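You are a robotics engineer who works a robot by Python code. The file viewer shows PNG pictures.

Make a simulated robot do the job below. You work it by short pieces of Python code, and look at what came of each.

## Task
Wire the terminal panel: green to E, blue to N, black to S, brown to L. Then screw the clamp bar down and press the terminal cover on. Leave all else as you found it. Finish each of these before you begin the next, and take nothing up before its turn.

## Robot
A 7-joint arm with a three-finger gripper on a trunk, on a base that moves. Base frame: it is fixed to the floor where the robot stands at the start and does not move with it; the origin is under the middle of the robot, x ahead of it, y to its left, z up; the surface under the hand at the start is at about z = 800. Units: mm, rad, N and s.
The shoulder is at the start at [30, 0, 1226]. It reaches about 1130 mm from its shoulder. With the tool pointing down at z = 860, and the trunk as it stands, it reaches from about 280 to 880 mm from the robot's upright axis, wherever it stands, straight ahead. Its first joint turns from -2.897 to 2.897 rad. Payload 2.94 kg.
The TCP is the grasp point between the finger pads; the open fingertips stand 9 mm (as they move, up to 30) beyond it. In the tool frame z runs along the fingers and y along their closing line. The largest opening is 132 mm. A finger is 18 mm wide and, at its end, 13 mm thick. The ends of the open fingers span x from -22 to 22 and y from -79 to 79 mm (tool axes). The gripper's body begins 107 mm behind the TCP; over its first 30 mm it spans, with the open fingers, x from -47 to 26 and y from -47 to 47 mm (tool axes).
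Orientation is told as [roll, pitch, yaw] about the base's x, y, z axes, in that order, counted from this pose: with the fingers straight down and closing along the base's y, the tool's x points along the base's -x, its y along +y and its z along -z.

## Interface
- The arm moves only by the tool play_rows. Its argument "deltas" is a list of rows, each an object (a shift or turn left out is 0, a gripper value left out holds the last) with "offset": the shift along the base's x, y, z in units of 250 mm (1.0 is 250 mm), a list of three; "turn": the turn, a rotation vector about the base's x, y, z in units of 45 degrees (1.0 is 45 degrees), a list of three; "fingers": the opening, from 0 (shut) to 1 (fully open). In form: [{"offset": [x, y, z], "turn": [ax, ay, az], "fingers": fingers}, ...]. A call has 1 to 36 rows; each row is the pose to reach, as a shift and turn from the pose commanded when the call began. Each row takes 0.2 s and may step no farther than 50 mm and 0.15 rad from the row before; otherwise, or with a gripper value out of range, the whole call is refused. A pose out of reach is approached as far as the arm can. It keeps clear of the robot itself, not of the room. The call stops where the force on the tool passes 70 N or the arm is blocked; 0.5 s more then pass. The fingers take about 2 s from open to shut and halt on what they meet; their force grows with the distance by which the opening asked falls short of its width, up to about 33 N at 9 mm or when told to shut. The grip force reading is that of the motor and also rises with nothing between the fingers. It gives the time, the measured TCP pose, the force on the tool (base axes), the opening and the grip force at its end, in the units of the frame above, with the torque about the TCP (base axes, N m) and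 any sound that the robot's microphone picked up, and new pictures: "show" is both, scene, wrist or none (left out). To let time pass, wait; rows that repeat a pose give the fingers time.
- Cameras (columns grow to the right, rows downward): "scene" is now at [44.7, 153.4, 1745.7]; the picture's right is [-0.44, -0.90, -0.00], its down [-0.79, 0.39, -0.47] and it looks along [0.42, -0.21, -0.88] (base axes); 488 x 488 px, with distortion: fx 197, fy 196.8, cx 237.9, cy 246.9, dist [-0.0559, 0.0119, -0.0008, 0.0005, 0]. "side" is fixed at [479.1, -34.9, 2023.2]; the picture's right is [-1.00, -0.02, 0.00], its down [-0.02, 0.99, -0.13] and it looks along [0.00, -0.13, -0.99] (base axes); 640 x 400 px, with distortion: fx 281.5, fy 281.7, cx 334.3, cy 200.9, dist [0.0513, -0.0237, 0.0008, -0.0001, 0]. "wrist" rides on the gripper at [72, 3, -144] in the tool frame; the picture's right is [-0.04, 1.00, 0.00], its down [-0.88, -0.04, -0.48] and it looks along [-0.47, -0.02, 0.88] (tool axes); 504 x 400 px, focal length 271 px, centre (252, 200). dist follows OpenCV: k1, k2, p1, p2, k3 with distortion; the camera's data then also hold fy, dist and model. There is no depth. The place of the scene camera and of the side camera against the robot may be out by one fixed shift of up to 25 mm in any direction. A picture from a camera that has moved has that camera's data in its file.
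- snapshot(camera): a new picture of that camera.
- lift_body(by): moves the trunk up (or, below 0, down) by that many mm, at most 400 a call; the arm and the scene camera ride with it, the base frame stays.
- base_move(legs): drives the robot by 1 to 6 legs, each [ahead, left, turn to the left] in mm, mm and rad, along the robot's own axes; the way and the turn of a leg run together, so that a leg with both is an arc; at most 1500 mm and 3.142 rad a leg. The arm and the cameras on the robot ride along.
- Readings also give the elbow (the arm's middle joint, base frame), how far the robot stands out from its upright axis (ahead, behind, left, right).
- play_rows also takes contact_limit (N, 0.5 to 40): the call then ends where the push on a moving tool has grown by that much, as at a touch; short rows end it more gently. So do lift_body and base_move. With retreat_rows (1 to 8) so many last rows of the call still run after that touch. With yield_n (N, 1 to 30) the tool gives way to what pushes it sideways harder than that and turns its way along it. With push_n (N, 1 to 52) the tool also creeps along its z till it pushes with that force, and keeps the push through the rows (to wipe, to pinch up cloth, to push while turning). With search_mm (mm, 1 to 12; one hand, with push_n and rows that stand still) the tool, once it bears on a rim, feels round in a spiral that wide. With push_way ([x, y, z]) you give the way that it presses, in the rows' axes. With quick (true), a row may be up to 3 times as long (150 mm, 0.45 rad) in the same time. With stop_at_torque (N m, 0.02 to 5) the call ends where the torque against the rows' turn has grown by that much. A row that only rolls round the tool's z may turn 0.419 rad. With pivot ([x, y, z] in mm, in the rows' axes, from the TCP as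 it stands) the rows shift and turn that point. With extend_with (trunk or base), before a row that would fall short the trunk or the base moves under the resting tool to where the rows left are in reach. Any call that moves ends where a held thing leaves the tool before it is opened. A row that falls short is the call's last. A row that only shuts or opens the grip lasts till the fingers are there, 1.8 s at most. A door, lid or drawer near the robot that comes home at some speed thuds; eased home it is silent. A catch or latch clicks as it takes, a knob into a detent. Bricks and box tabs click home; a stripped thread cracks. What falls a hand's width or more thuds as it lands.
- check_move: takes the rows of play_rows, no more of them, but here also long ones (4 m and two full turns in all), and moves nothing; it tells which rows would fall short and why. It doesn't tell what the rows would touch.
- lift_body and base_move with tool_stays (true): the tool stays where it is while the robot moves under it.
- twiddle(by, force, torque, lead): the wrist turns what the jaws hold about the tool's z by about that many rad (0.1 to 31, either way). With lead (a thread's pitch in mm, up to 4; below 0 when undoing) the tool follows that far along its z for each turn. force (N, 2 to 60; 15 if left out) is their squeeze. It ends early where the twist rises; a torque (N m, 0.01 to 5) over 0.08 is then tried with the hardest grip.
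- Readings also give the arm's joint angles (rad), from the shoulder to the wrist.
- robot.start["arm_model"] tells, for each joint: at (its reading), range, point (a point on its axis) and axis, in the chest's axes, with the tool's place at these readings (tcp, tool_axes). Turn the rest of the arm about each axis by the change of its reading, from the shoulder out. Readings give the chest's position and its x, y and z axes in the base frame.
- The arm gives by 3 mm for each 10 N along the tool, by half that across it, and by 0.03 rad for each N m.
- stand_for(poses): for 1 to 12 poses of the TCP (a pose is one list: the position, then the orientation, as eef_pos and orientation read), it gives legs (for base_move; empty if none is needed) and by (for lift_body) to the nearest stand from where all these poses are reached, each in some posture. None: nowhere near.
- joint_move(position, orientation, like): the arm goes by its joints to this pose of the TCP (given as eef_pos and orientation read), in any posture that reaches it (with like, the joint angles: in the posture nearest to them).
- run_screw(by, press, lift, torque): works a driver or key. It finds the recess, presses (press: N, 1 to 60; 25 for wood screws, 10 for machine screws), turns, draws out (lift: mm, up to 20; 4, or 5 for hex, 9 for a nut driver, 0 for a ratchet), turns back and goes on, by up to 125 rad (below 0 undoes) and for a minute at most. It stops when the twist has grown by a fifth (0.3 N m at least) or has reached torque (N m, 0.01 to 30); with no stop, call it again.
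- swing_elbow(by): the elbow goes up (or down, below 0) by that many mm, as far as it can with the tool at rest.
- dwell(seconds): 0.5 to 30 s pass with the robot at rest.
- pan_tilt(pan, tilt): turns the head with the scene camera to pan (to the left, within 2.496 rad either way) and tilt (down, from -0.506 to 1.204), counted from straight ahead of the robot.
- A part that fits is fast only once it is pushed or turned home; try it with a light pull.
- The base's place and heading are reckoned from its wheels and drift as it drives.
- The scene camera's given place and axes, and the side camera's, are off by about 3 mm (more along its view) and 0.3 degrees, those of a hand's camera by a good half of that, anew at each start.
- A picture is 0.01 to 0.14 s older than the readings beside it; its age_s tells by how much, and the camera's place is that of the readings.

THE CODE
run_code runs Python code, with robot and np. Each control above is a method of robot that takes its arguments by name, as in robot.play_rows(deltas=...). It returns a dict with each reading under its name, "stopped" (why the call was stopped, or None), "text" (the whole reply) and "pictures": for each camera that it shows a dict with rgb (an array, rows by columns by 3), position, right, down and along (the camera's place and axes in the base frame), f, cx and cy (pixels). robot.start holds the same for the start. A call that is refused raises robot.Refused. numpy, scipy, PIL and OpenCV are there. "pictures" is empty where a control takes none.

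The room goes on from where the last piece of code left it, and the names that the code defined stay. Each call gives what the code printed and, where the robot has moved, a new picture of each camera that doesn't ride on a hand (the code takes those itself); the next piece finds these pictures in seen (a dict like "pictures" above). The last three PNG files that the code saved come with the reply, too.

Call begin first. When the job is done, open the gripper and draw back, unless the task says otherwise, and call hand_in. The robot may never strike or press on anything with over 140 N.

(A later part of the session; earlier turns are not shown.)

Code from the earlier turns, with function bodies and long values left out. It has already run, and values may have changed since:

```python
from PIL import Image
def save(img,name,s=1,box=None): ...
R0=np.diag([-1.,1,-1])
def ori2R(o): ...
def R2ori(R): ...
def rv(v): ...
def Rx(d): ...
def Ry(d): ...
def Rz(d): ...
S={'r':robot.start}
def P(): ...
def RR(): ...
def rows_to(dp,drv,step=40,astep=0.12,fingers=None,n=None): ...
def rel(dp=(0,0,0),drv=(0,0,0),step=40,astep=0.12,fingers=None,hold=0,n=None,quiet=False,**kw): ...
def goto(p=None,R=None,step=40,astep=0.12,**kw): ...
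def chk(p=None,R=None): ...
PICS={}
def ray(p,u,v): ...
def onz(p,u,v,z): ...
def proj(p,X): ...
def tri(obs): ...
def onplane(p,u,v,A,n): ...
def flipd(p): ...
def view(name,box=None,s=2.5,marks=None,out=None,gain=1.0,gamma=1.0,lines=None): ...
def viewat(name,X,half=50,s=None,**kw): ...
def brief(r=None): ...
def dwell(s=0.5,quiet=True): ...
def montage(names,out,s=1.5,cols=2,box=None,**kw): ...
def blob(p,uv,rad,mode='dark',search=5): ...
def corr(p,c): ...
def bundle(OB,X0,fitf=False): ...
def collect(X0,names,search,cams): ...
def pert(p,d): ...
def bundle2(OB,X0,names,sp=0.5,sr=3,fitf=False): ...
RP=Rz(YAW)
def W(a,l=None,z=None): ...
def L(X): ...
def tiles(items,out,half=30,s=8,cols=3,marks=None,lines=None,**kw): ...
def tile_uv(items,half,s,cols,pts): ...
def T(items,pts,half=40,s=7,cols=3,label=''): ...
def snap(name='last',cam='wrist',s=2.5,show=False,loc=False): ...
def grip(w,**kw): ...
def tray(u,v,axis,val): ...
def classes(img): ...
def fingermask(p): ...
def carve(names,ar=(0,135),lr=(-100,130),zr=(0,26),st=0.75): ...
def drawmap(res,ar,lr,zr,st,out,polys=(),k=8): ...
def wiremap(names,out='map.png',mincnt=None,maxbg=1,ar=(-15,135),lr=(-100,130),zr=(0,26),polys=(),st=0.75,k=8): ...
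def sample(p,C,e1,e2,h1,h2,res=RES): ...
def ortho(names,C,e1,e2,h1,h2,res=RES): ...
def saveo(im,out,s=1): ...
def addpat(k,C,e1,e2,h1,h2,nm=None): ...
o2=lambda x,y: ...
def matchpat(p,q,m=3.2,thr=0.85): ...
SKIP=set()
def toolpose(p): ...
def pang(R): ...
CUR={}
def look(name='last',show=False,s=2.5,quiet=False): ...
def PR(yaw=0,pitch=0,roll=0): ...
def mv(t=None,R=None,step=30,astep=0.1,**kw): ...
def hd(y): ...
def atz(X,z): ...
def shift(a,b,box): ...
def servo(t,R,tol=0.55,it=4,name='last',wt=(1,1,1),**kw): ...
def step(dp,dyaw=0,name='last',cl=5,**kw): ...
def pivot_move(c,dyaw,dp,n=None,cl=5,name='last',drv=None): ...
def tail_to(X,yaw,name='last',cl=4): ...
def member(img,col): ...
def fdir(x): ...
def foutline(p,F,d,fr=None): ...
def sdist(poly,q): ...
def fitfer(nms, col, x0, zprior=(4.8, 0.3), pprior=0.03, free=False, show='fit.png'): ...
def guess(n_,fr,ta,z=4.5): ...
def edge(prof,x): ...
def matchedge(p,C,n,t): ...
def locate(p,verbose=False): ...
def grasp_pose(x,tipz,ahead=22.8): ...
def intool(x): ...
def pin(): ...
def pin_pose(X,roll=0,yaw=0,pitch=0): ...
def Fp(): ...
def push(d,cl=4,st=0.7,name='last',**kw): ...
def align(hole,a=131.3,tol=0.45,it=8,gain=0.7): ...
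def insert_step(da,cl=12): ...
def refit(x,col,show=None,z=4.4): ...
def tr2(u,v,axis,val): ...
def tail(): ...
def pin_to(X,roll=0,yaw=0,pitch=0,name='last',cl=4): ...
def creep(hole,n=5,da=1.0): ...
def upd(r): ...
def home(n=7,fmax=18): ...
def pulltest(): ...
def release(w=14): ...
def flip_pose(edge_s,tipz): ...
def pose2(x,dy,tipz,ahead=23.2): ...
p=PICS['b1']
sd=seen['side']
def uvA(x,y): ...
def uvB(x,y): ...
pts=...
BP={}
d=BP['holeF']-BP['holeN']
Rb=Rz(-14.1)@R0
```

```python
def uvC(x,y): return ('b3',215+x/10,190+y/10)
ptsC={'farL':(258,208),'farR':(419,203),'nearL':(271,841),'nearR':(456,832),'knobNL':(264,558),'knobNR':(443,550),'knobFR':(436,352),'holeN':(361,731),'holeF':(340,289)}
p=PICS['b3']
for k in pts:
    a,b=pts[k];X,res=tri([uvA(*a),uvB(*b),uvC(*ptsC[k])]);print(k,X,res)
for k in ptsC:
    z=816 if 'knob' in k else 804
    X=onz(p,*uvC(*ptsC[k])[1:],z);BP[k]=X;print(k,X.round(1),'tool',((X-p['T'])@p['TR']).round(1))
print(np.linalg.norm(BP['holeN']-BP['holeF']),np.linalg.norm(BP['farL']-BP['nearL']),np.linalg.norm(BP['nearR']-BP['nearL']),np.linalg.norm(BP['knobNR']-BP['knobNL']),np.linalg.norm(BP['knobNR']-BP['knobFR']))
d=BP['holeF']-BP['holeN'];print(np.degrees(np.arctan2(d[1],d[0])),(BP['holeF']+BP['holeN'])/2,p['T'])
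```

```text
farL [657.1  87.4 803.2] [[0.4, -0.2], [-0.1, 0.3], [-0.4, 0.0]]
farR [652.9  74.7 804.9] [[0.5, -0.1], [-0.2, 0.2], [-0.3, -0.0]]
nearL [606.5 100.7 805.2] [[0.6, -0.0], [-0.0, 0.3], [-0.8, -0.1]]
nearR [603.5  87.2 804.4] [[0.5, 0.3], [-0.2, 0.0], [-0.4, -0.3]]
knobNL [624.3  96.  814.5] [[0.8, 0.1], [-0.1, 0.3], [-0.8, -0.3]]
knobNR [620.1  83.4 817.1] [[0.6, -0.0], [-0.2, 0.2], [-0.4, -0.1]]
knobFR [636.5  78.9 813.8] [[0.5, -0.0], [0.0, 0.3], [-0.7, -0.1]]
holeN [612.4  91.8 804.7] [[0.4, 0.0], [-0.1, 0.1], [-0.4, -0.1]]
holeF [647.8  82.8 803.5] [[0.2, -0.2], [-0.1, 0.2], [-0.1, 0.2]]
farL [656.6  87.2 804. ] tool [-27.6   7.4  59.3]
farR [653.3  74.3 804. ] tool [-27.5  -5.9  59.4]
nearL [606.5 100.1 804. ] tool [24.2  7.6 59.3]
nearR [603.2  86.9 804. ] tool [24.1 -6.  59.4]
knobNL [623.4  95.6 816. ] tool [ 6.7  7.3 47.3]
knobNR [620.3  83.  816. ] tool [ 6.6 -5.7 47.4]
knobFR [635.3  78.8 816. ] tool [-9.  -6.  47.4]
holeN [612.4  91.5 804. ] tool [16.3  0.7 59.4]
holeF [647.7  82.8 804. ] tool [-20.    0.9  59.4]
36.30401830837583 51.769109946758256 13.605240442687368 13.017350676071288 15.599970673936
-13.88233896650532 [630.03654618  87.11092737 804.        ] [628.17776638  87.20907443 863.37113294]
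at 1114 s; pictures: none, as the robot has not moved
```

```python
Cb=np.array([630.0,87.1,804.]);Rb=Rz(-13.95)@R0
grip(24)
look('b4')
mv(Cb+[0,0,40],Rb,step=4,contact_limit=4);dwell(0.6);look('b4')
mv(Cb+[0,0,33],Rb,step=2,contact_limit=4);dwell(0.6);look('b5')
def barlines(C,R,):
    # C centre of the bar's top face, R columns: long axis, cross axis, up
    f=lambda x,y,z: C+R@np.array([x,y,z],float)
    ls=[[f(26,7,0),f(26,-7,0),f(-26,-7,0),f(-26,7,0),f(26,7,0)],[f(8,7,12),f(8,-7,12),f(-8,-7,12),f(-8,7,12),f(8,7,12)]]
    for s_ in (-18,18): ls.append([f(s_+2.8*np.cos(t),2.8*np.sin(t),0) for t in np.linspace(0,2*np.pi,17)])
    return [np.array(l) for l in ls]
view('b5',(215,175,295,275),10,gamma=0.55,out='a.png',lines=barlines(Cb,Rz(-13.95)))
view('b5',(215,175,295,275),10,gamma=0.55,out='b.png')
```

```text
t 1115.5 p [628.4, 86.9, 862.7] o [-0.003, 0.0, -0.247] F [0.9, -0.1, 0.6] T [-0.02, -0.03, 0.0] w 25.7 gf 1.7  [('mean force', [0.07, 0.17, 0.15])]
b4 TCP(panel) [ 203.77 -254.7    57.23] rpy [ -0.28  -0.03 -20.93] n (1, 3) rms 0.37 | read [ 204.1 -255.3   56.6]
t 1116.8 p [630.7, 87.5, 844.4] o [-0.003, 0.002, -0.247] F [0.4, 0.1, -0.8] T [0.01, -0.01, -0.02] w 24.4 gf 0.1  
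b4 TCP(panel) [ 206.36 -254.9    38.75] rpy [-2.800e-01  1.000e-02 -2.097e+01] n (1, 2) rms 0.34 | read [ 206.3 -255.    38.7]
t 1118.7 p [629.1, 88.6, 836.2] o [0.005, -0.001, -0.248] F [-0.7, 0.5, -0.6] T [0.02, 0.01, -0.02] w 24.4 gf 0.1  
b5 TCP(panel) [ 204.63 -254.02   31.27] rpy [  0.25   0.07 -20.93] n (1, 2) rms 0.32 | read [ 204.9 -253.5   30.3]
at 1119 s; pictures: scene, side, a.png, b.png
```

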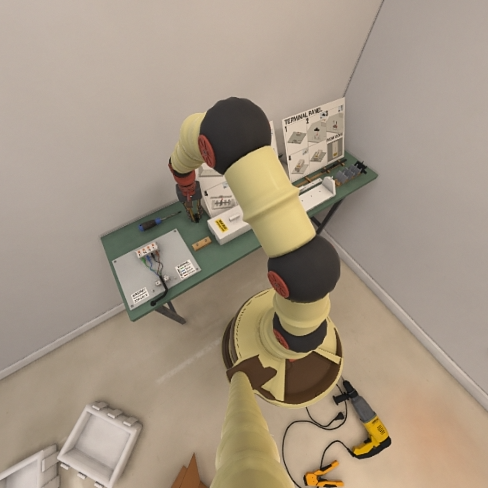

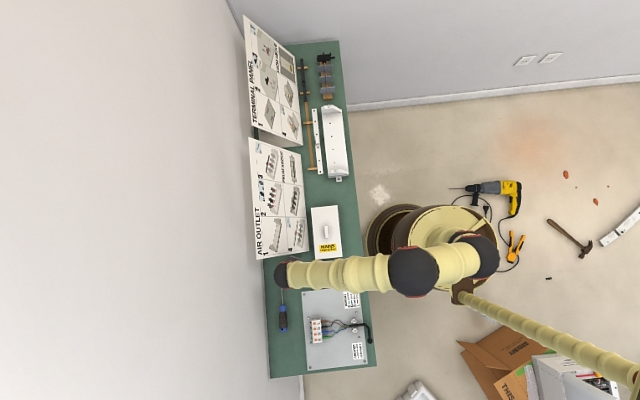

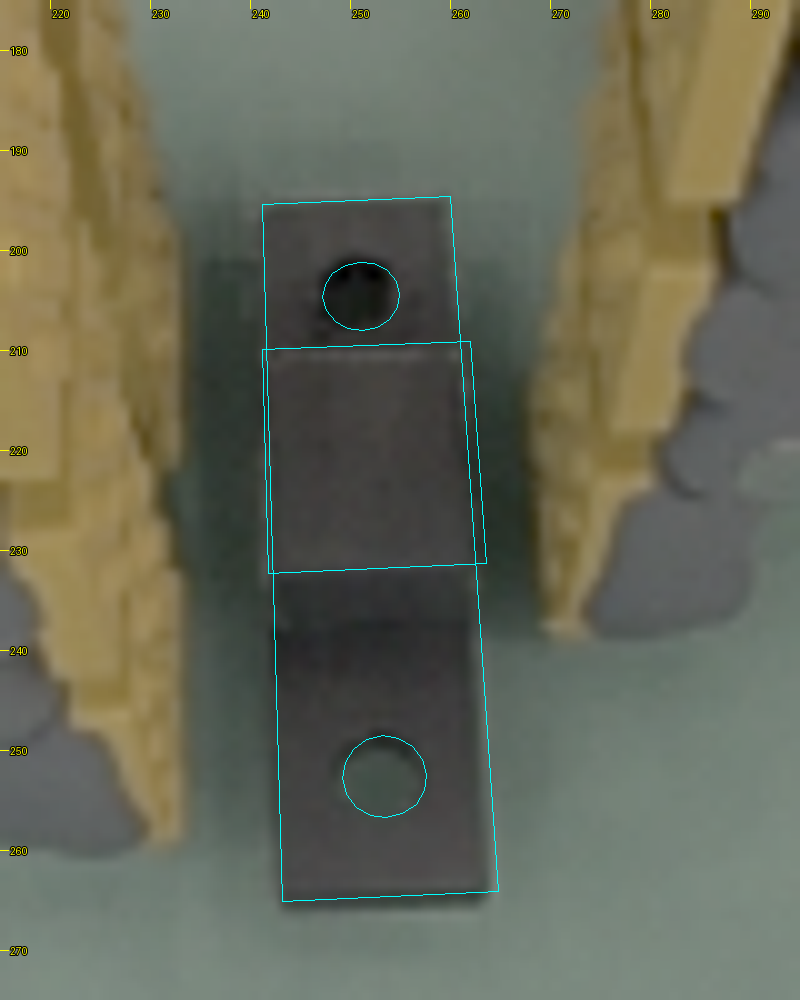

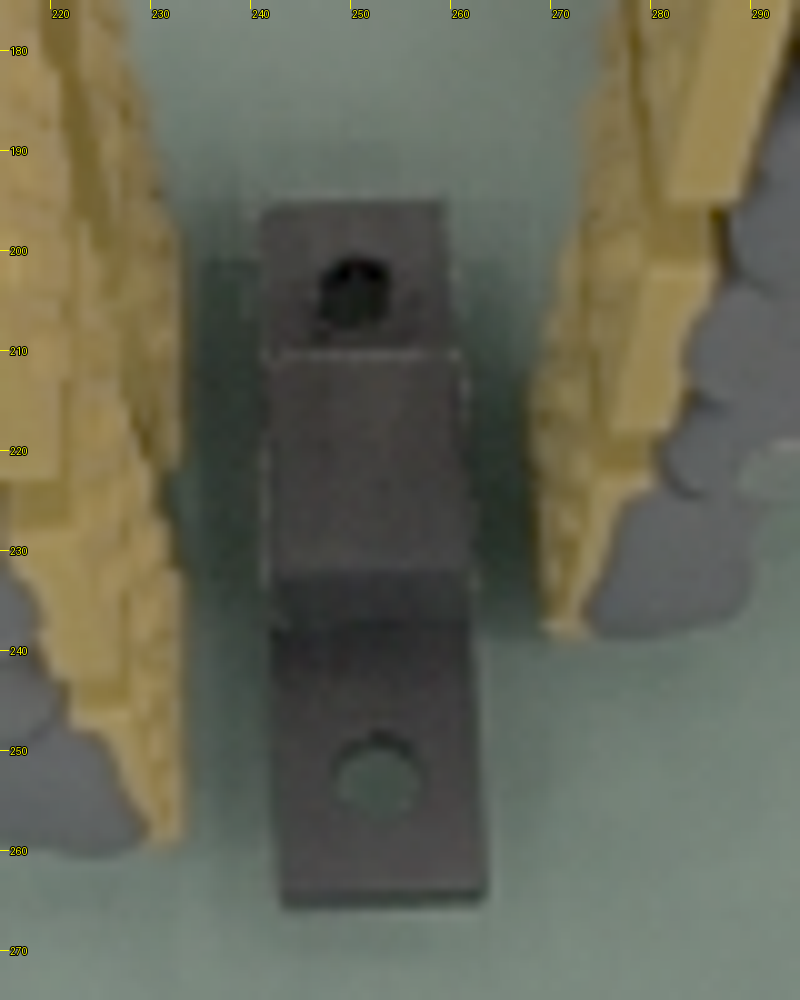

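```python
grip(16);grip(9);dwell(0.6,False);look('b6')
rel([0,0,12],step=3,contact_limit=6);dwell(0.6,False);look('b7')
montage(['b6','b7'],'a.png',s=7,box=(215,175,295,275),gamma=0.55)
```

```text
t 1120.1 p [629.5, 88.7, 836.7] o [0.003, -0.001, -0.248] F [0.4, 0.4, -0.2] T [0.0, -0.03, -0.01] w 16.5 gf 0.0  [('mean force', [0.18, 0.01, -0.28])]
t 1120.9 p [628.7, 89.2, 838.4] o [0.003, 0.001, -0.248] F [0.7, 1.1, 0.0] T [-0.02, 0.0, 0.02] w 14.2 gf 16.5  [('mean force', [0.11, -0.08, 0.09])]
t 1121.5 p [628.7, 89.2, 838.4] o [0.003, 0.001, -0.248] F [-0.7, 0.0, -0.1] T [-0.01, 0.01, 0.04] w 14.2 gf 15.9  [('mean force', [0.09, -0.2, 0.0])]
b6 TCP(panel) [ 205.86 -254.02   32.14] rpy [  0.07   0.09 -21.07] n 0 rms 0.00 | read [ 204.6 -253.    32.3]
t 1122.7 p [630.9, 88.1, 848.2] o [0.003, 0.001, -0.248] F [-0.1, 0.3, -0.1] T [0.01, 0.02, 0.0] w 14.2 gf 16.5  
t 1123.3 p [630.6, 88.5, 848.2] o [0.003, 0.001, -0.248] F [-0.6, 0.1, 0.0] T [0.01, 0.01, 0.04] w 14.2 gf 15.9  [('mean force', [-0.24, -0.31, 0.23])]
b7 TCP(panel) [ 205.2  -254.83   42.39] rpy [  0.07   0.05 -20.92] n (1, 2) rms 0.34 | read [ 206.5 -253.9   42.1]
at 1123 s; pictures: scene, side, a.png
```

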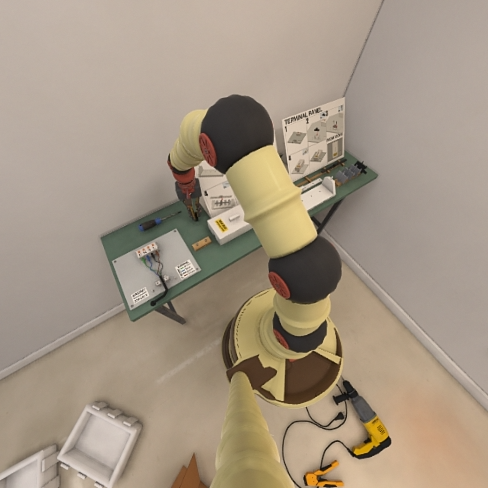

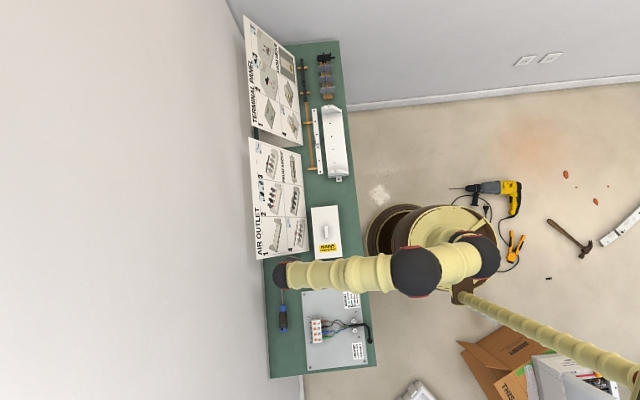

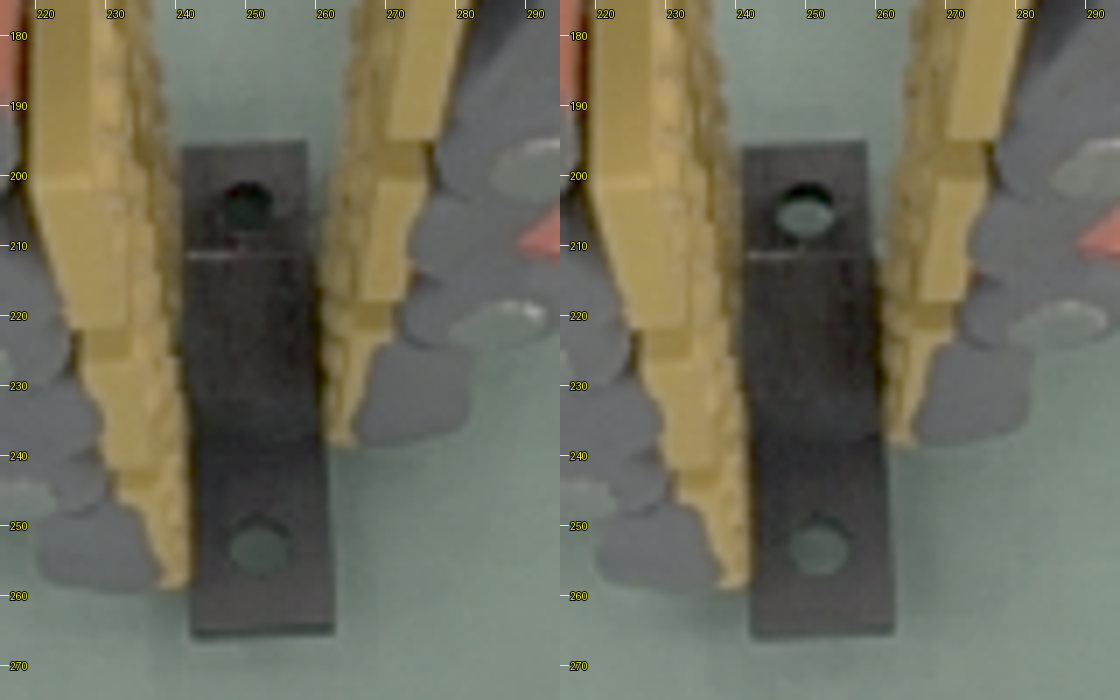

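```python
goto([615,115,885],step=15)
goto([520,230,915],PR(-45),step=25)
chk(W(0,0,75),PR(-90))
goto(W(0,0,80),PR(-90),step=25,astep=0.08)
dwell(0.6);look('b8',show=True)
view('b8',(215,175,295,275),10,gamma=0.55,out='a.png')
print(S['r']['joint angles'])
```

```text
t 1124.7 p [615.2, 114.3, 885.1] o [0.003, 0.001, -0.248] F [0.4, -0.4, -0.6] T [-0.03, 0.03, 0.03] w 14.2 gf 16.4  
t 1126.6 p [520.8, 230.6, 915.3] o [0.002, -0.001, -0.659] F [-0.2, 0.7, -0.5] T [-0.01, 0.03, 0.03] w 14.2 gf 15.8  
every row is in reach
t 1129.2 p [396.0, 316.7, 884.2] o [-0.004, -0.005, -1.459] F [0.3, 0.2, 0.7] T [-0.02, 0.03, 0.0] w 14.2 gf 16.5  
b8 TCP(panel) [ 0.28 -0.17 78.69] rpy [ -0.25  -0.25 -90.34] n (21, 10) rms 0.19 | read [ 0.2  0.5 78.1]
[-0.712, 0.04, 0.552, 1.798, 0.0, 0.752, 2.171]
at 1130 s; pictures: scene, side, b8.png, a.png
```

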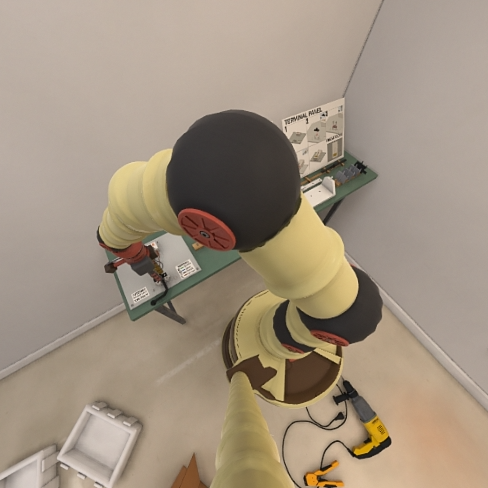

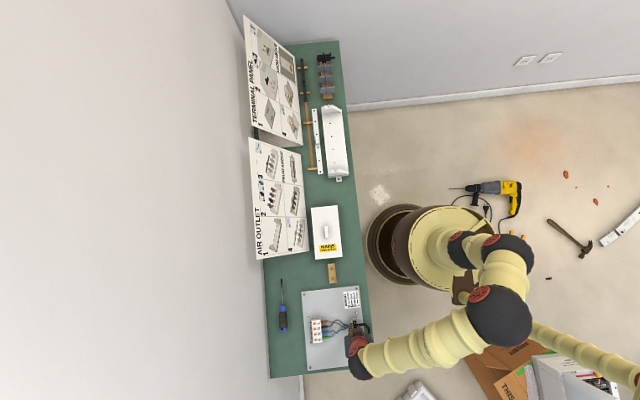

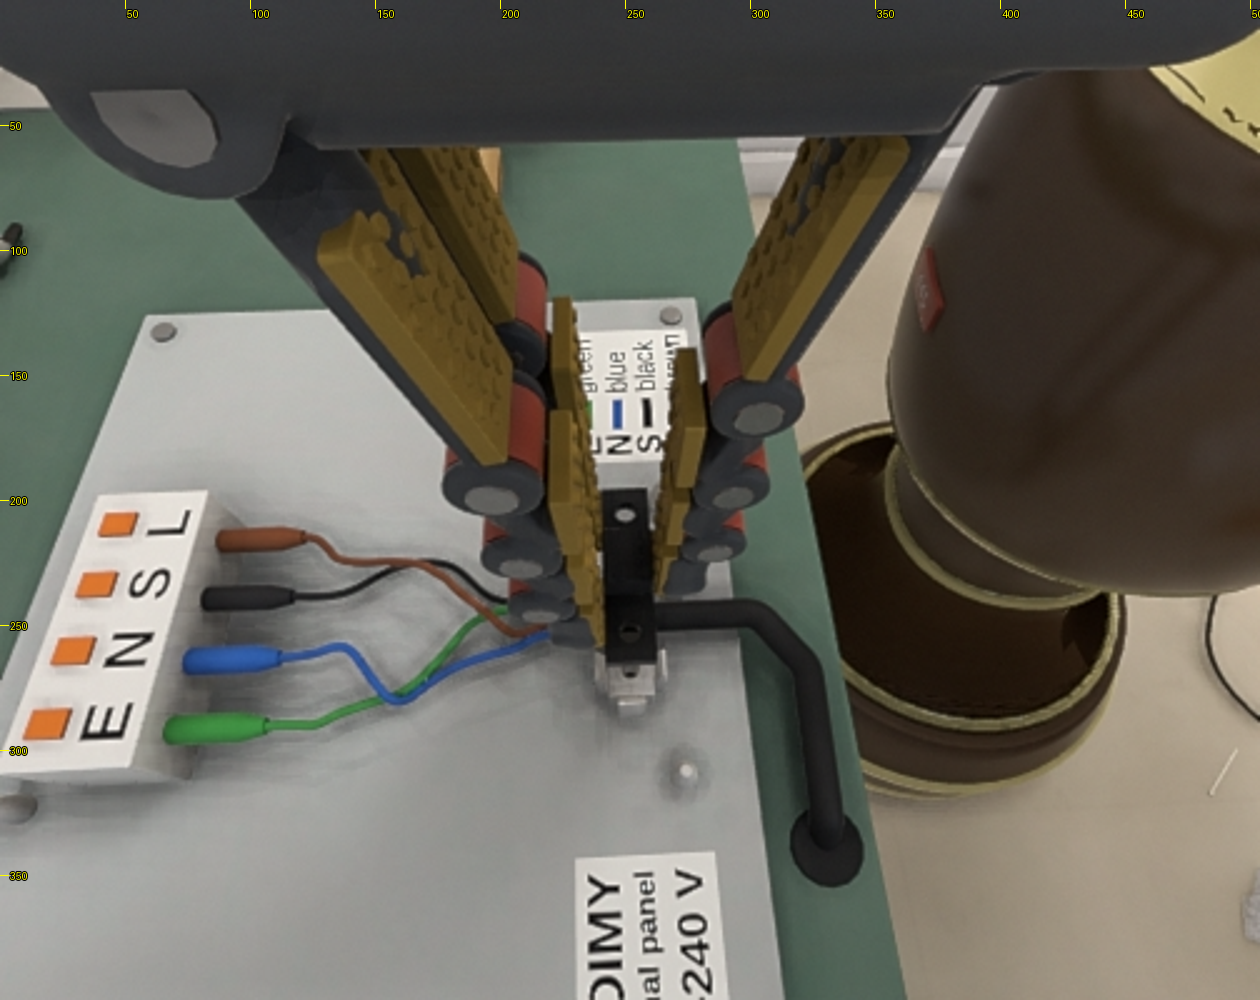

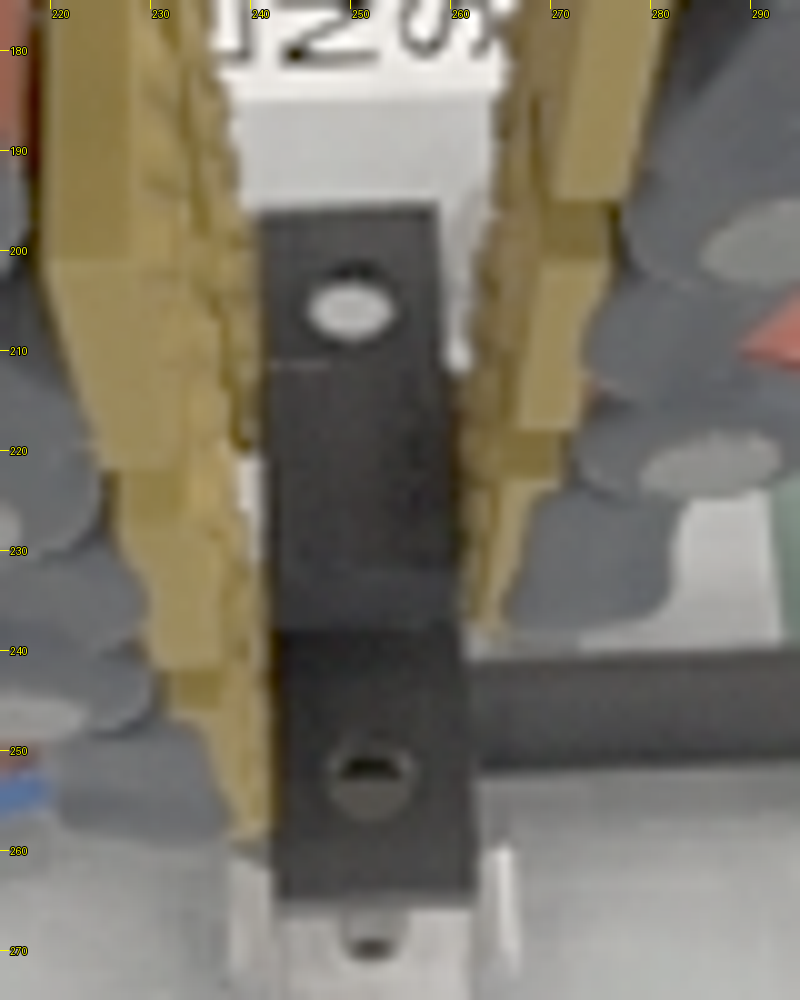

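```python
SKIP.update(['postL','postR'])
zb=34.2
f=lambda x,y,z=zb: tr2(215+x/10,175+y/10,2,z)
hN=f(370,778);hF=f(351,296);print(hN,hF,np.linalg.norm(hN-hF))
cs=[f(261,207),f(438,202),f(275,897),f(477,892)];print(np.round(cs,2),np.mean(cs,0))
BT=(np.mean(cs,0)+(hN+hF)/2)/2;print(BT)
ang=np.degrees(np.arctan2((hN-hF)[1],(hN-hF)[0]));ang2=np.degrees(np.arctan2(*( (cs[2]+cs[3]-cs[0]-cs[1])[[1,0]])));print(ang,ang2)
def barC(): return CUR['t']+CUR['R']@BT
Rt=PR(-90)
servo(W(0,0,17.7+12)-Rt@BT,Rt,tol=0.5,it=4,name='b9',step=8,contact_limit=4)
print(L(barC()))
view('b9',(205,165,305,295),8,gamma=0.7,out='a.png')
```

```text
[ 1.6331546e+01 -3.1257179e-03  3.4200000e+01] [-19.93648119  -0.1130359   34.2       ] 36.268193756844
[[-27.67   6.29  34.2 ]
 [-27.56  -6.88  34.2 ]
 [ 24.06   6.52  34.2 ]
 [ 24.28  -6.67  34.2 ]] [-1.72245055 -0.18533865 34.2       ]
[-1.76245907 -0.12170973 34.2       ]
0.17363421647688365 0.24579742049379777
servo 3 TCP [-5.000e-02  1.350e+00  6.398e+01] err [-0.17 -0.42  0.08] rpy [-6.000e-02  3.000e-02 -8.983e+01] n (20, 12) F [0.39, 0.19, 0.08]
[-0.19801296 -0.39953598 29.77616302]
at 1134 s; pictures: scene, side, a.png
```

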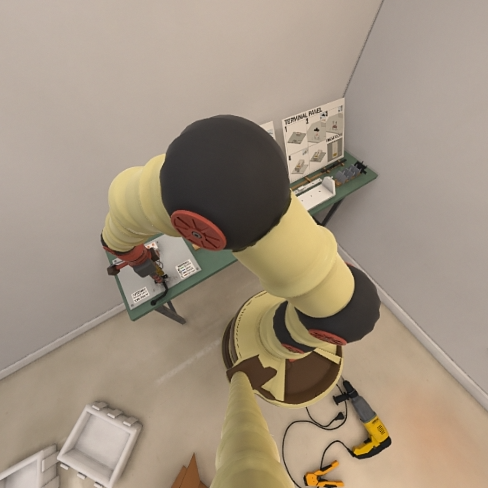

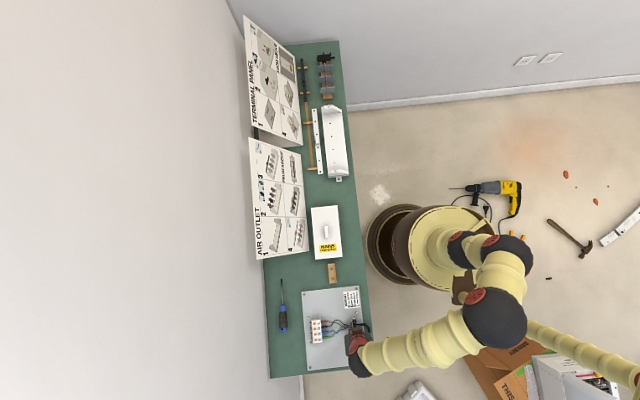

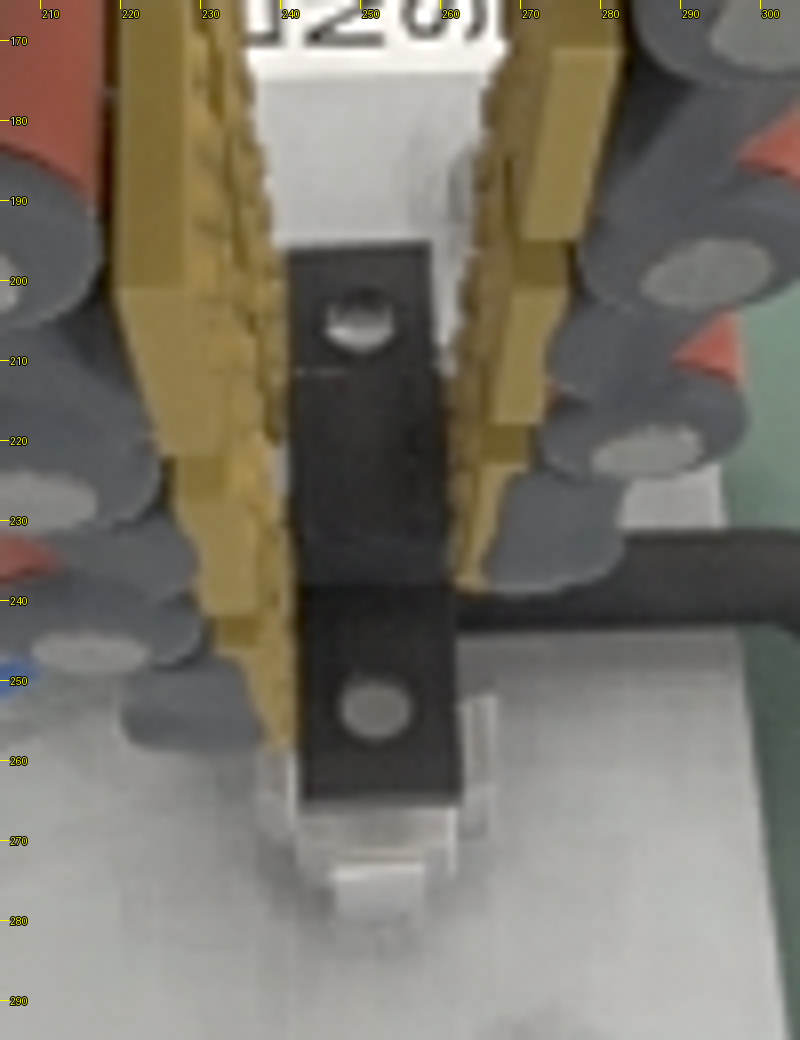

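```python
for i,z in enumerate((24,20.5,18,16.5)):
    r=mv(W(0,0,z)-Rt@BT,None,step=1.0,contact_limit=3,quiet=True);dwell(0.6);look('c%d'%i,quiet=True)
    print(z,L(barC()).round(2),Fp(),r['stopped'],S['r']['grip_width'])
    if r['stopped'] or abs(Fp()[2])>2.5: break
view('c%d'%i,(205,165,305,295),8,gamma=0.7,out='a.png')
```

```text
24 [-0.53  0.77 24.72] [ 0.2 -0.1  0.1] None 14.2
20.5 [ 0.48  0.03 21.33] [-0.1  0.4  0.1] None 14.2
t 1139.5 p [395.0, 318.2, 857.9] o [-0.001, 0.002, -1.449] F [0.2, -0.1, -0.5] T [-0.04, -0.03, 0.0] w 14.2 gf 16.1 STOP stopped in row 4: the force on the tool changed by as much as was asked; the commanded pose now lies on the row's line, as far along as the tool got [('stopped in row 4', "the force on the tool changed by as much as was asked; the commanded pose now lies on the row's line, as far along as the tool got")]
18 [-0.07 -0.15 17.91] [ 0.3 -0.1  0. ] stopped in row 4: the force on the tool changed by as much as was asked; the commanded pose now lies on the row's line, as far along as the tool got 14.2
at 1140 s; pictures: scene, side, a.png
```

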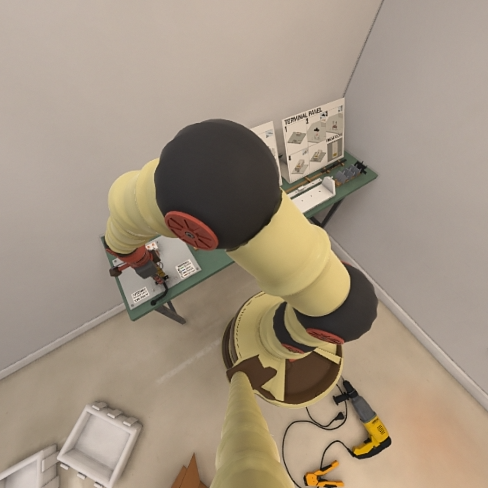

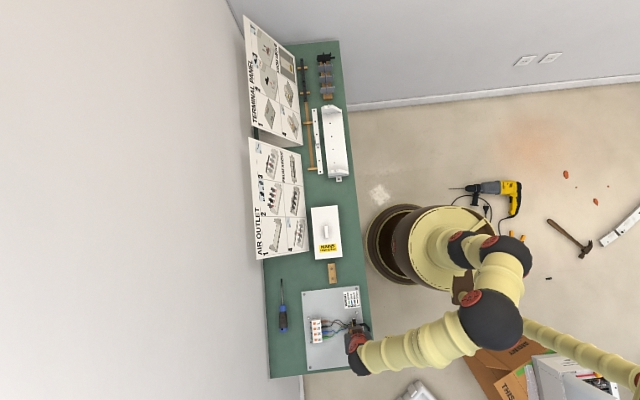

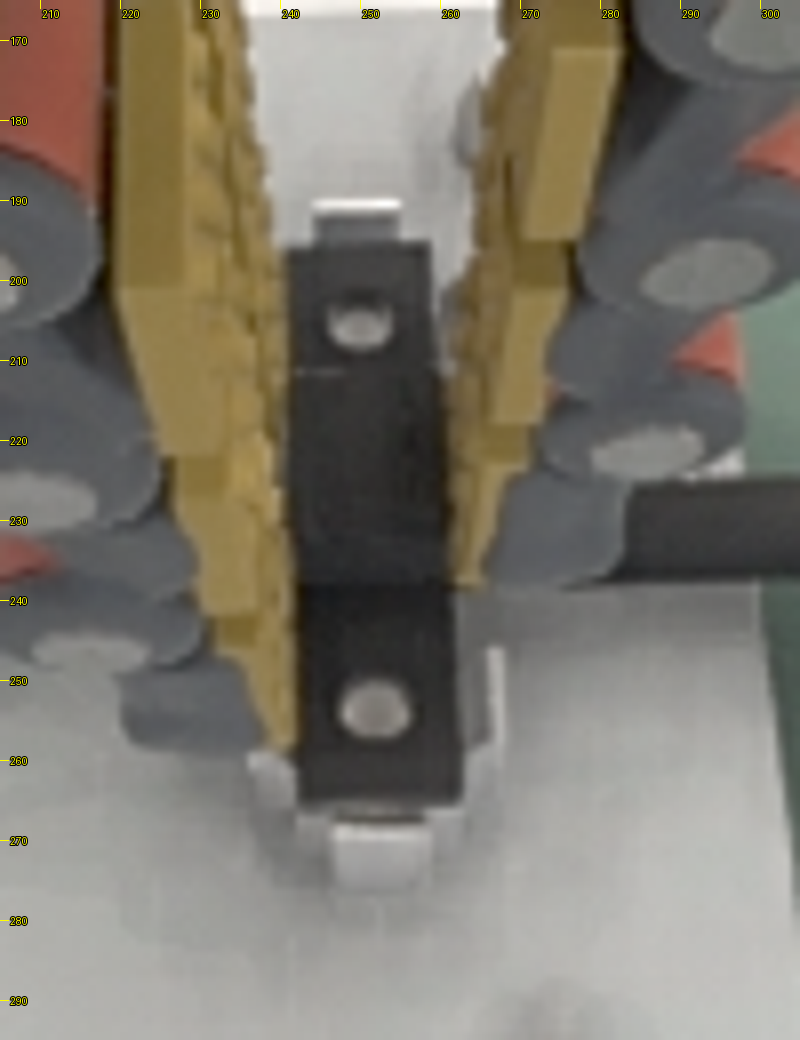

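```python
r=rel([0,0,-1.2],step=0.6,contact_limit=4,quiet=True);dwell(0.6);look('c3',quiet=True);print(L(barC()).round(2),Fp(),r['stopped'])
view('c3',(205,165,305,295),8,gamma=0.7,out='a.png')
```

```text
t 1141.3 p [395.5, 318.1, 857.8] o [-0.001, 0.002, -1.449] F [0.1, -0.3, 0.2] T [-0.01, -0.02, 0.04] w 14.2 gf 15.7 STOP stopped in row 2: the force on the tool changed by as much as was asked; the commanded pose now lies on the row's line, as far along as the tool got [('stopped in row 2', "the force on the tool changed by as much as was asked; the commanded pose now lies on the row's line, as far along as the tool got")]
[ 0.34 -0.21 17.91] [ 0.2 -0.1 -0.1] stopped in row 2: the force on the tool changed by as much as was asked; the commanded pose now lies on the row's line, as far along as the tool got
at 1142 s; pictures: scene, side, a.png
```

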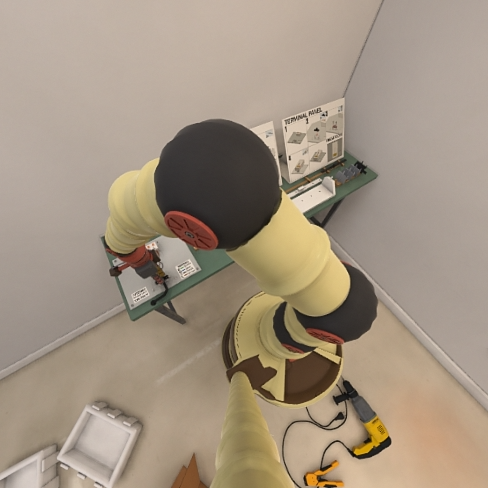

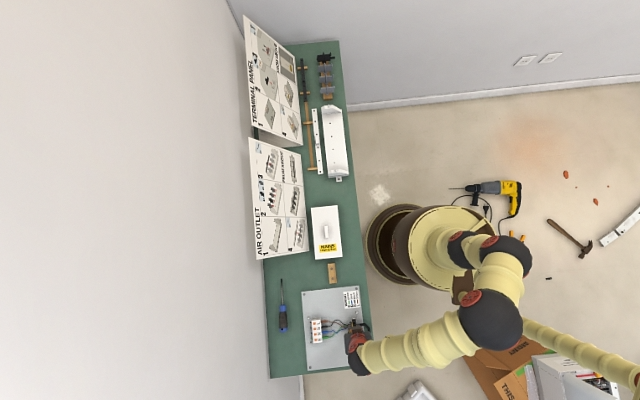

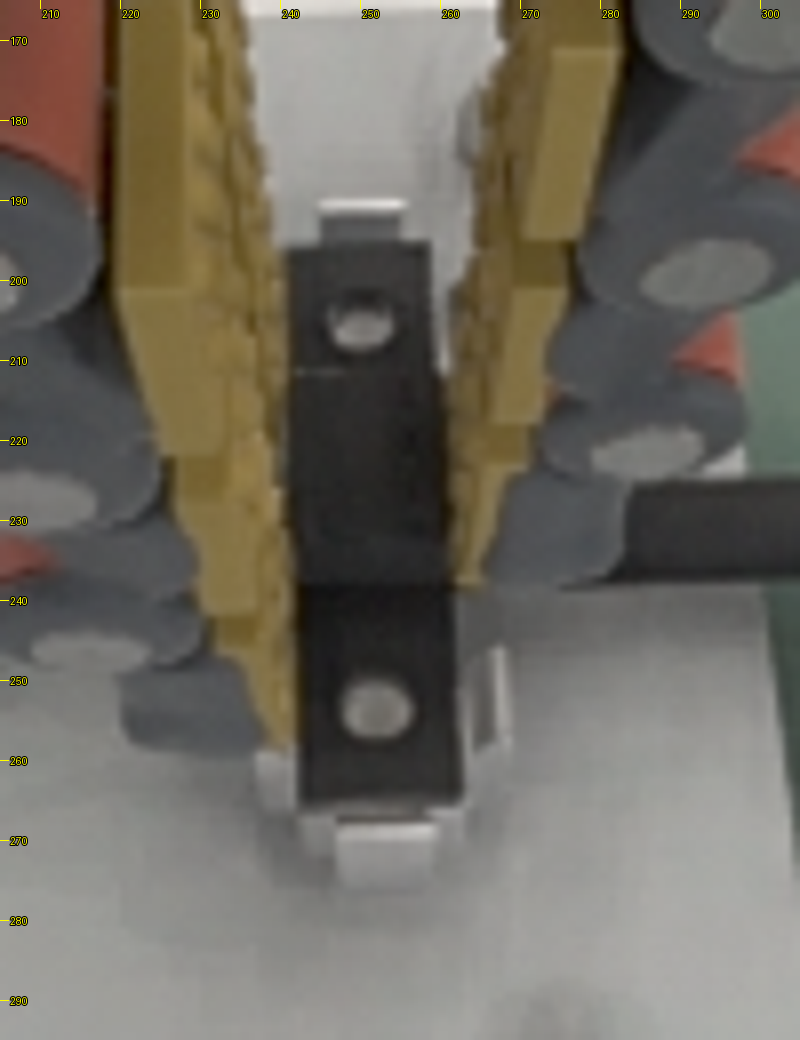

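```python
grip(24);dwell(0.5);look('c4')
rel([0,0,30],step=5,contact_limit=4)
grip(100)
goto(W(0,25,50),PR(-90));dwell(0.6);look('c5')
goto(W(10,0,50),PR(0));dwell(0.6);look('c6')
goto(W(50,0,50),PR(0));dwell(0.6);look('c7')
tiles([(n,W(0,0,18)) for n in ('c5','c6','c7')],'a.png',half=55,s=6,cols=2,gamma=0.7)
tiles([(n,W(0,0,18)) for n in ('c5','c6','c7')],'b.png',half=55,s=6,cols=2,gamma=0.7,lines=barlines(W(0,0,17.9),RP@Rz(90)))
```

```text
t 1142.7 p [394.8, 318.2, 856.7] o [-0.001, 0.002, -1.449] F [0.3, -0.4, 0.2] T [-0.02, -0.03, 0.0] w 23.6 gf 0.0  [('mean force', [0.24, 0.05, 0.0])]
c4 TCP(panel) [-0.41  1.2  51.39] rpy [-9.000e-02 -1.000e-02 -8.982e+01] n (25, 12) rms 0.09 | read [-0.6  2.  50.6]
t 1144.9 p [394.2, 317.8, 887.6] o [-0.001, 0.002, -1.449] F [0.2, -0.2, 0.2] T [-0.01, 0.0, 0.01] w 23.6 gf 0.2  
t 1146.6 p [393.9, 318.8, 887.9] o [0.003, 0.002, -1.449] F [-0.1, -0.4, -0.3] T [0.0, -0.02, -0.01] w 100.2 gf 0.1  [('mean force', [-0.01, -0.02, -0.18])]
t 1147.9 p [395.3, 340.1, 853.8] o [0.003, 0.002, -1.449] F [1.0, 0.4, -0.1] T [0.01, -0.01, -0.02] w 100.2 gf 0.0  
c5 TCP(panel) [ 2.62 24.33 47.98] rpy [ 2.000e-01 -7.000e-02 -8.986e+01] n (30, 16) rms 0.07 | read [ 2.4 23.7 47.7]
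t 1152.5 p [405.2, 318.4, 858.8] o [-0.004, 0.001, 0.113] F [0.1, 0.4, 0.7] T [-0.02, 0.0, 0.02] w 100.2 gf 0.1  
c6 TCP(panel) [ 9.48  1.21 52.59] rpy [-0.23  0.07 -0.32] n (34, 15) rms 0.07 | read [ 9.7  1.  52.5]
t 1153.9 p [444.4, 321.9, 854.1] o [0.004, -0.001, 0.122] F [1.0, 0.1, -0.7] T [0.01, 0.01, 0.0] w 100.2 gf 0.1  
c7 TCP(panel) [49.68 -0.41 48.62] rpy [ 0.18 -0.15  0.16] n (41, 25) rms 0.06 | read [48.9  0.1 48.2]
at 1154 s; pictures: scene, side, a.png, b.png
```

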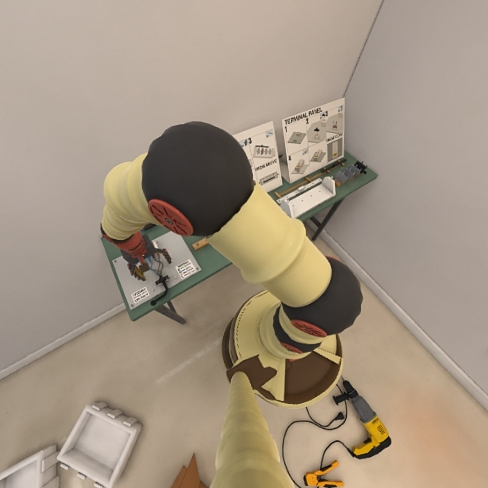

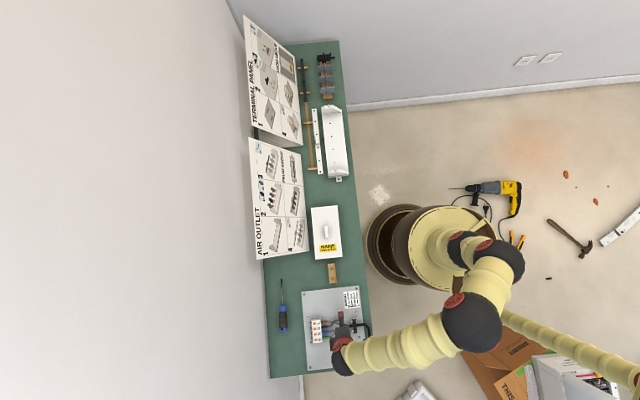

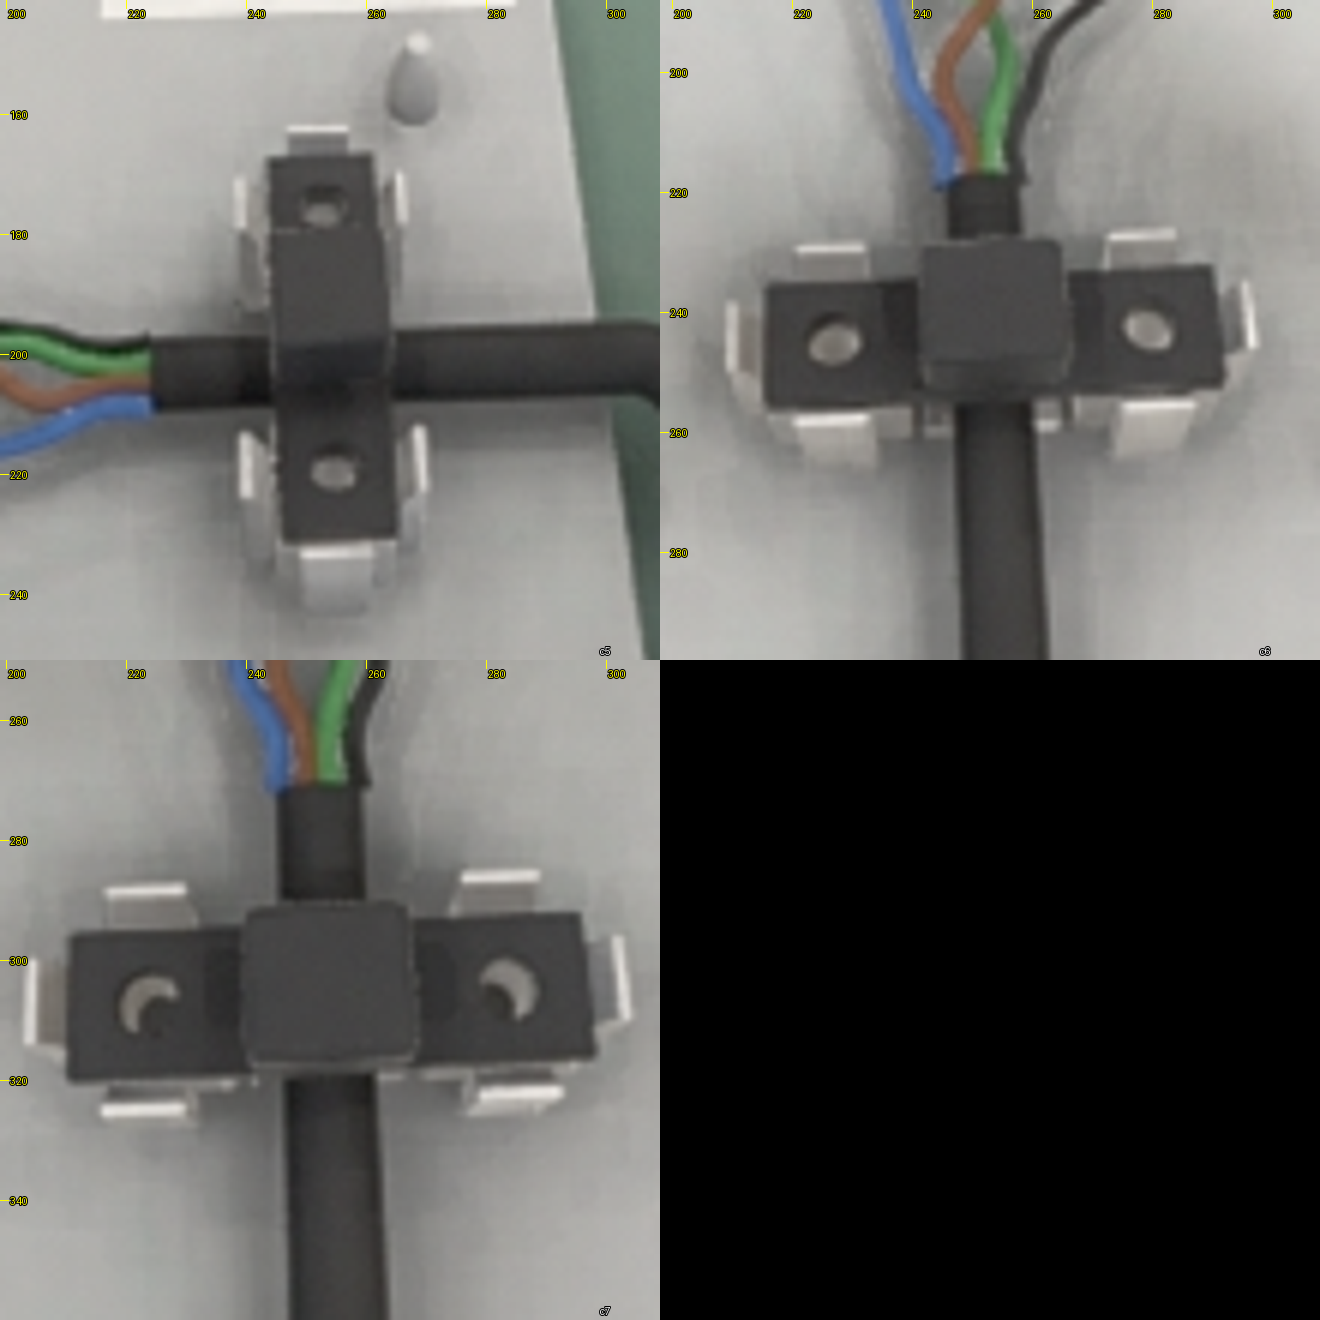

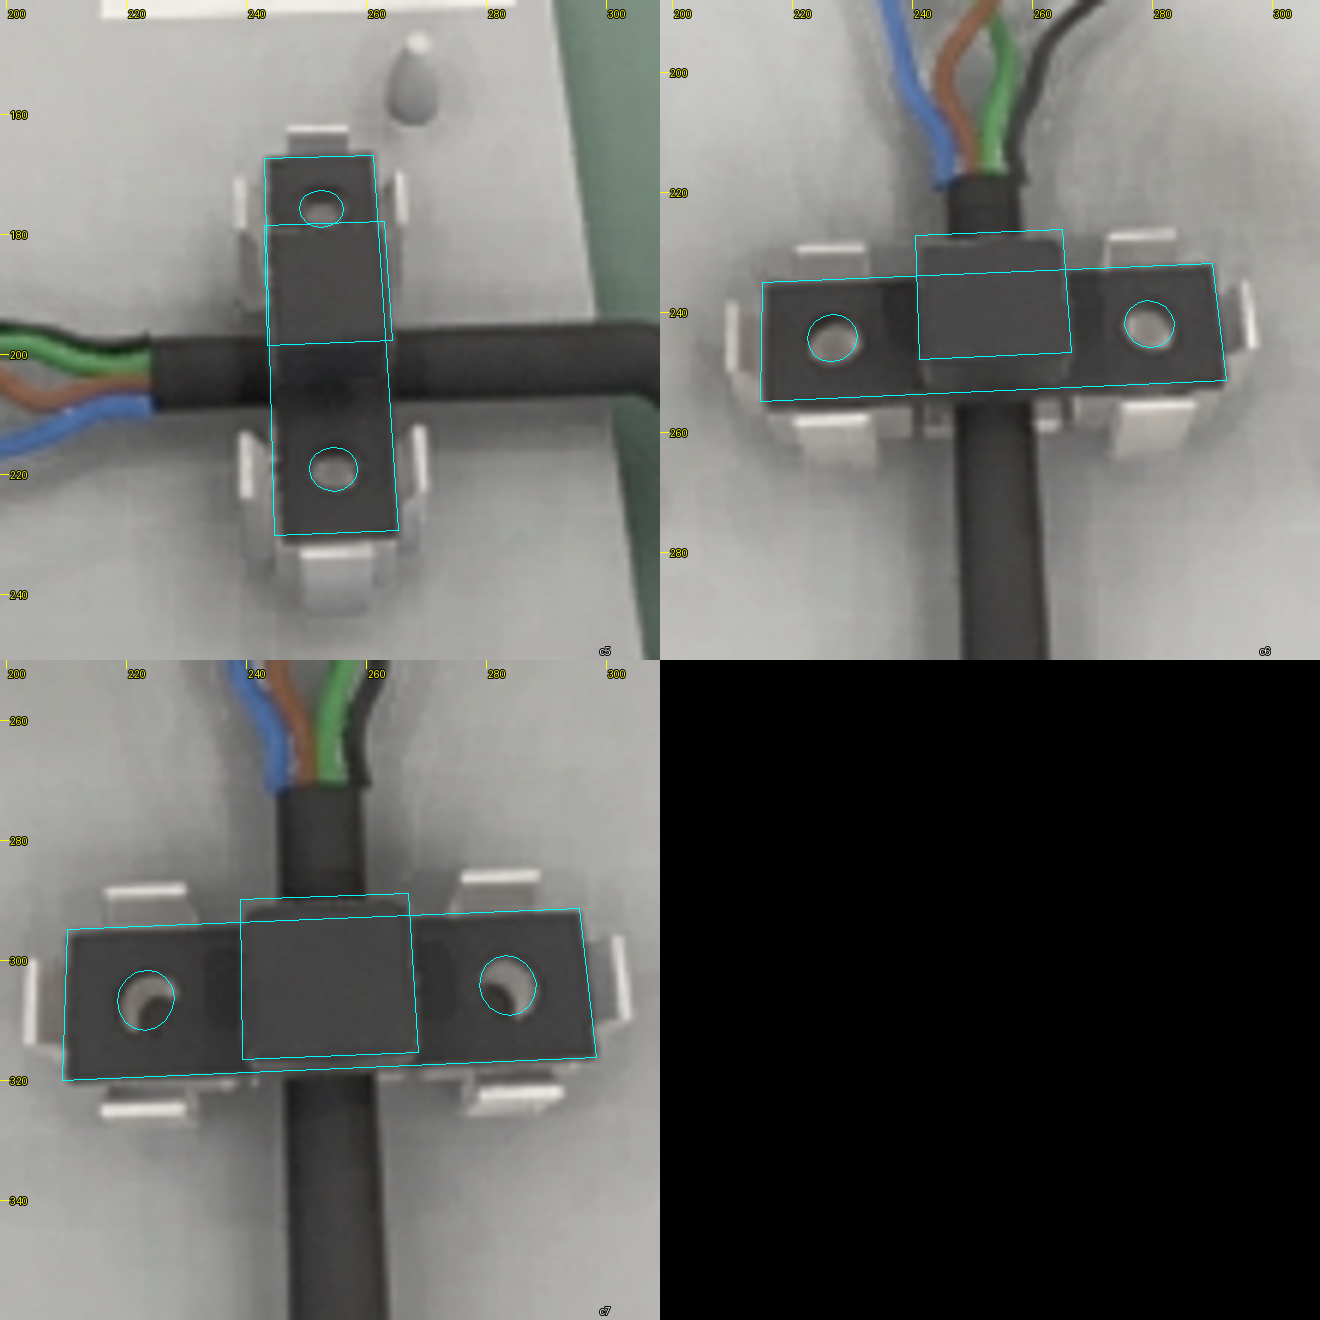

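```python
goto(W(50,-40,90),PR(0))
grip(70)
goto([470,135,885],PR(0));dwell(0.6);look('s1')
goto([530,135,875],PR(0));dwell(0.6);look('s2')
goto([420,135,865],PR(0));dwell(0.6);look('s3')
montage(['s1','s2','s3'],'a.png',s=1.3)
tiles([(n,[486,117,820]) for n in ('s1','s2','s3')],'b.png',half=55,s=6,cols=2,gamma=0.8)
```

```text
t 1155.3 p [449.9, 281.7, 897.0] o [0.002, 0.0, 0.114] F [-0.4, 1.2, -0.3] T [-0.04, -0.01, 0.03] w 100.2 gf 0.0  
t 1156.3 p [449.7, 280.0, 896.9] o [0.001, 0.002, 0.115] F [0.1, -1.4, -0.5] T [0.0, 0.0, -0.04] w 70.2 gf 0.3  [('mean force', [0.02, -0.1, -0.2])]
t 1157.6 p [469.4, 136.9, 886.0] o [0.001, 0.001, 0.116] F [0.6, -0.6, 0.3] T [0.0, 0.06, -0.01] w 70.2 gf 0.1  
s1 TCP(panel) [  51.63 -187.36   79.77] rpy [-0.06  0.14 -0.05] n (27, 6) rms 0.08 | read [  51.4 -186.8   79.3]
t 1159.1 p [532.3, 137.1, 875.6] o [0.001, 0.005, 0.116] F [-0.3, 0.4, 0.3] T [0.03, -0.05, 0.0] w 70.2 gf 0.1  
s2 TCP(panel) [ 114.56 -192.81   69.01] rpy [-0.15  0.06 -0.22] n (2, 0) rms 0.46 | read [ 114.9 -194.    70. ]
t 1160.8 p [419.4, 132.4, 864.0] o [-0.004, -0.004, 0.117] F [0.2, 0.2, -0.3] T [0.0, 0.01, 0.01] w 70.2 gf 0.1  
s3 TCP(panel) [   0.83 -185.83   59.86] rpy [ 0.06 -0.17 -0.08] n (19, 2) rms 0.07 | read [   0.6 -184.6   60.6]
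at 1161 s; pictures: scene, side, a.png, b.png
```

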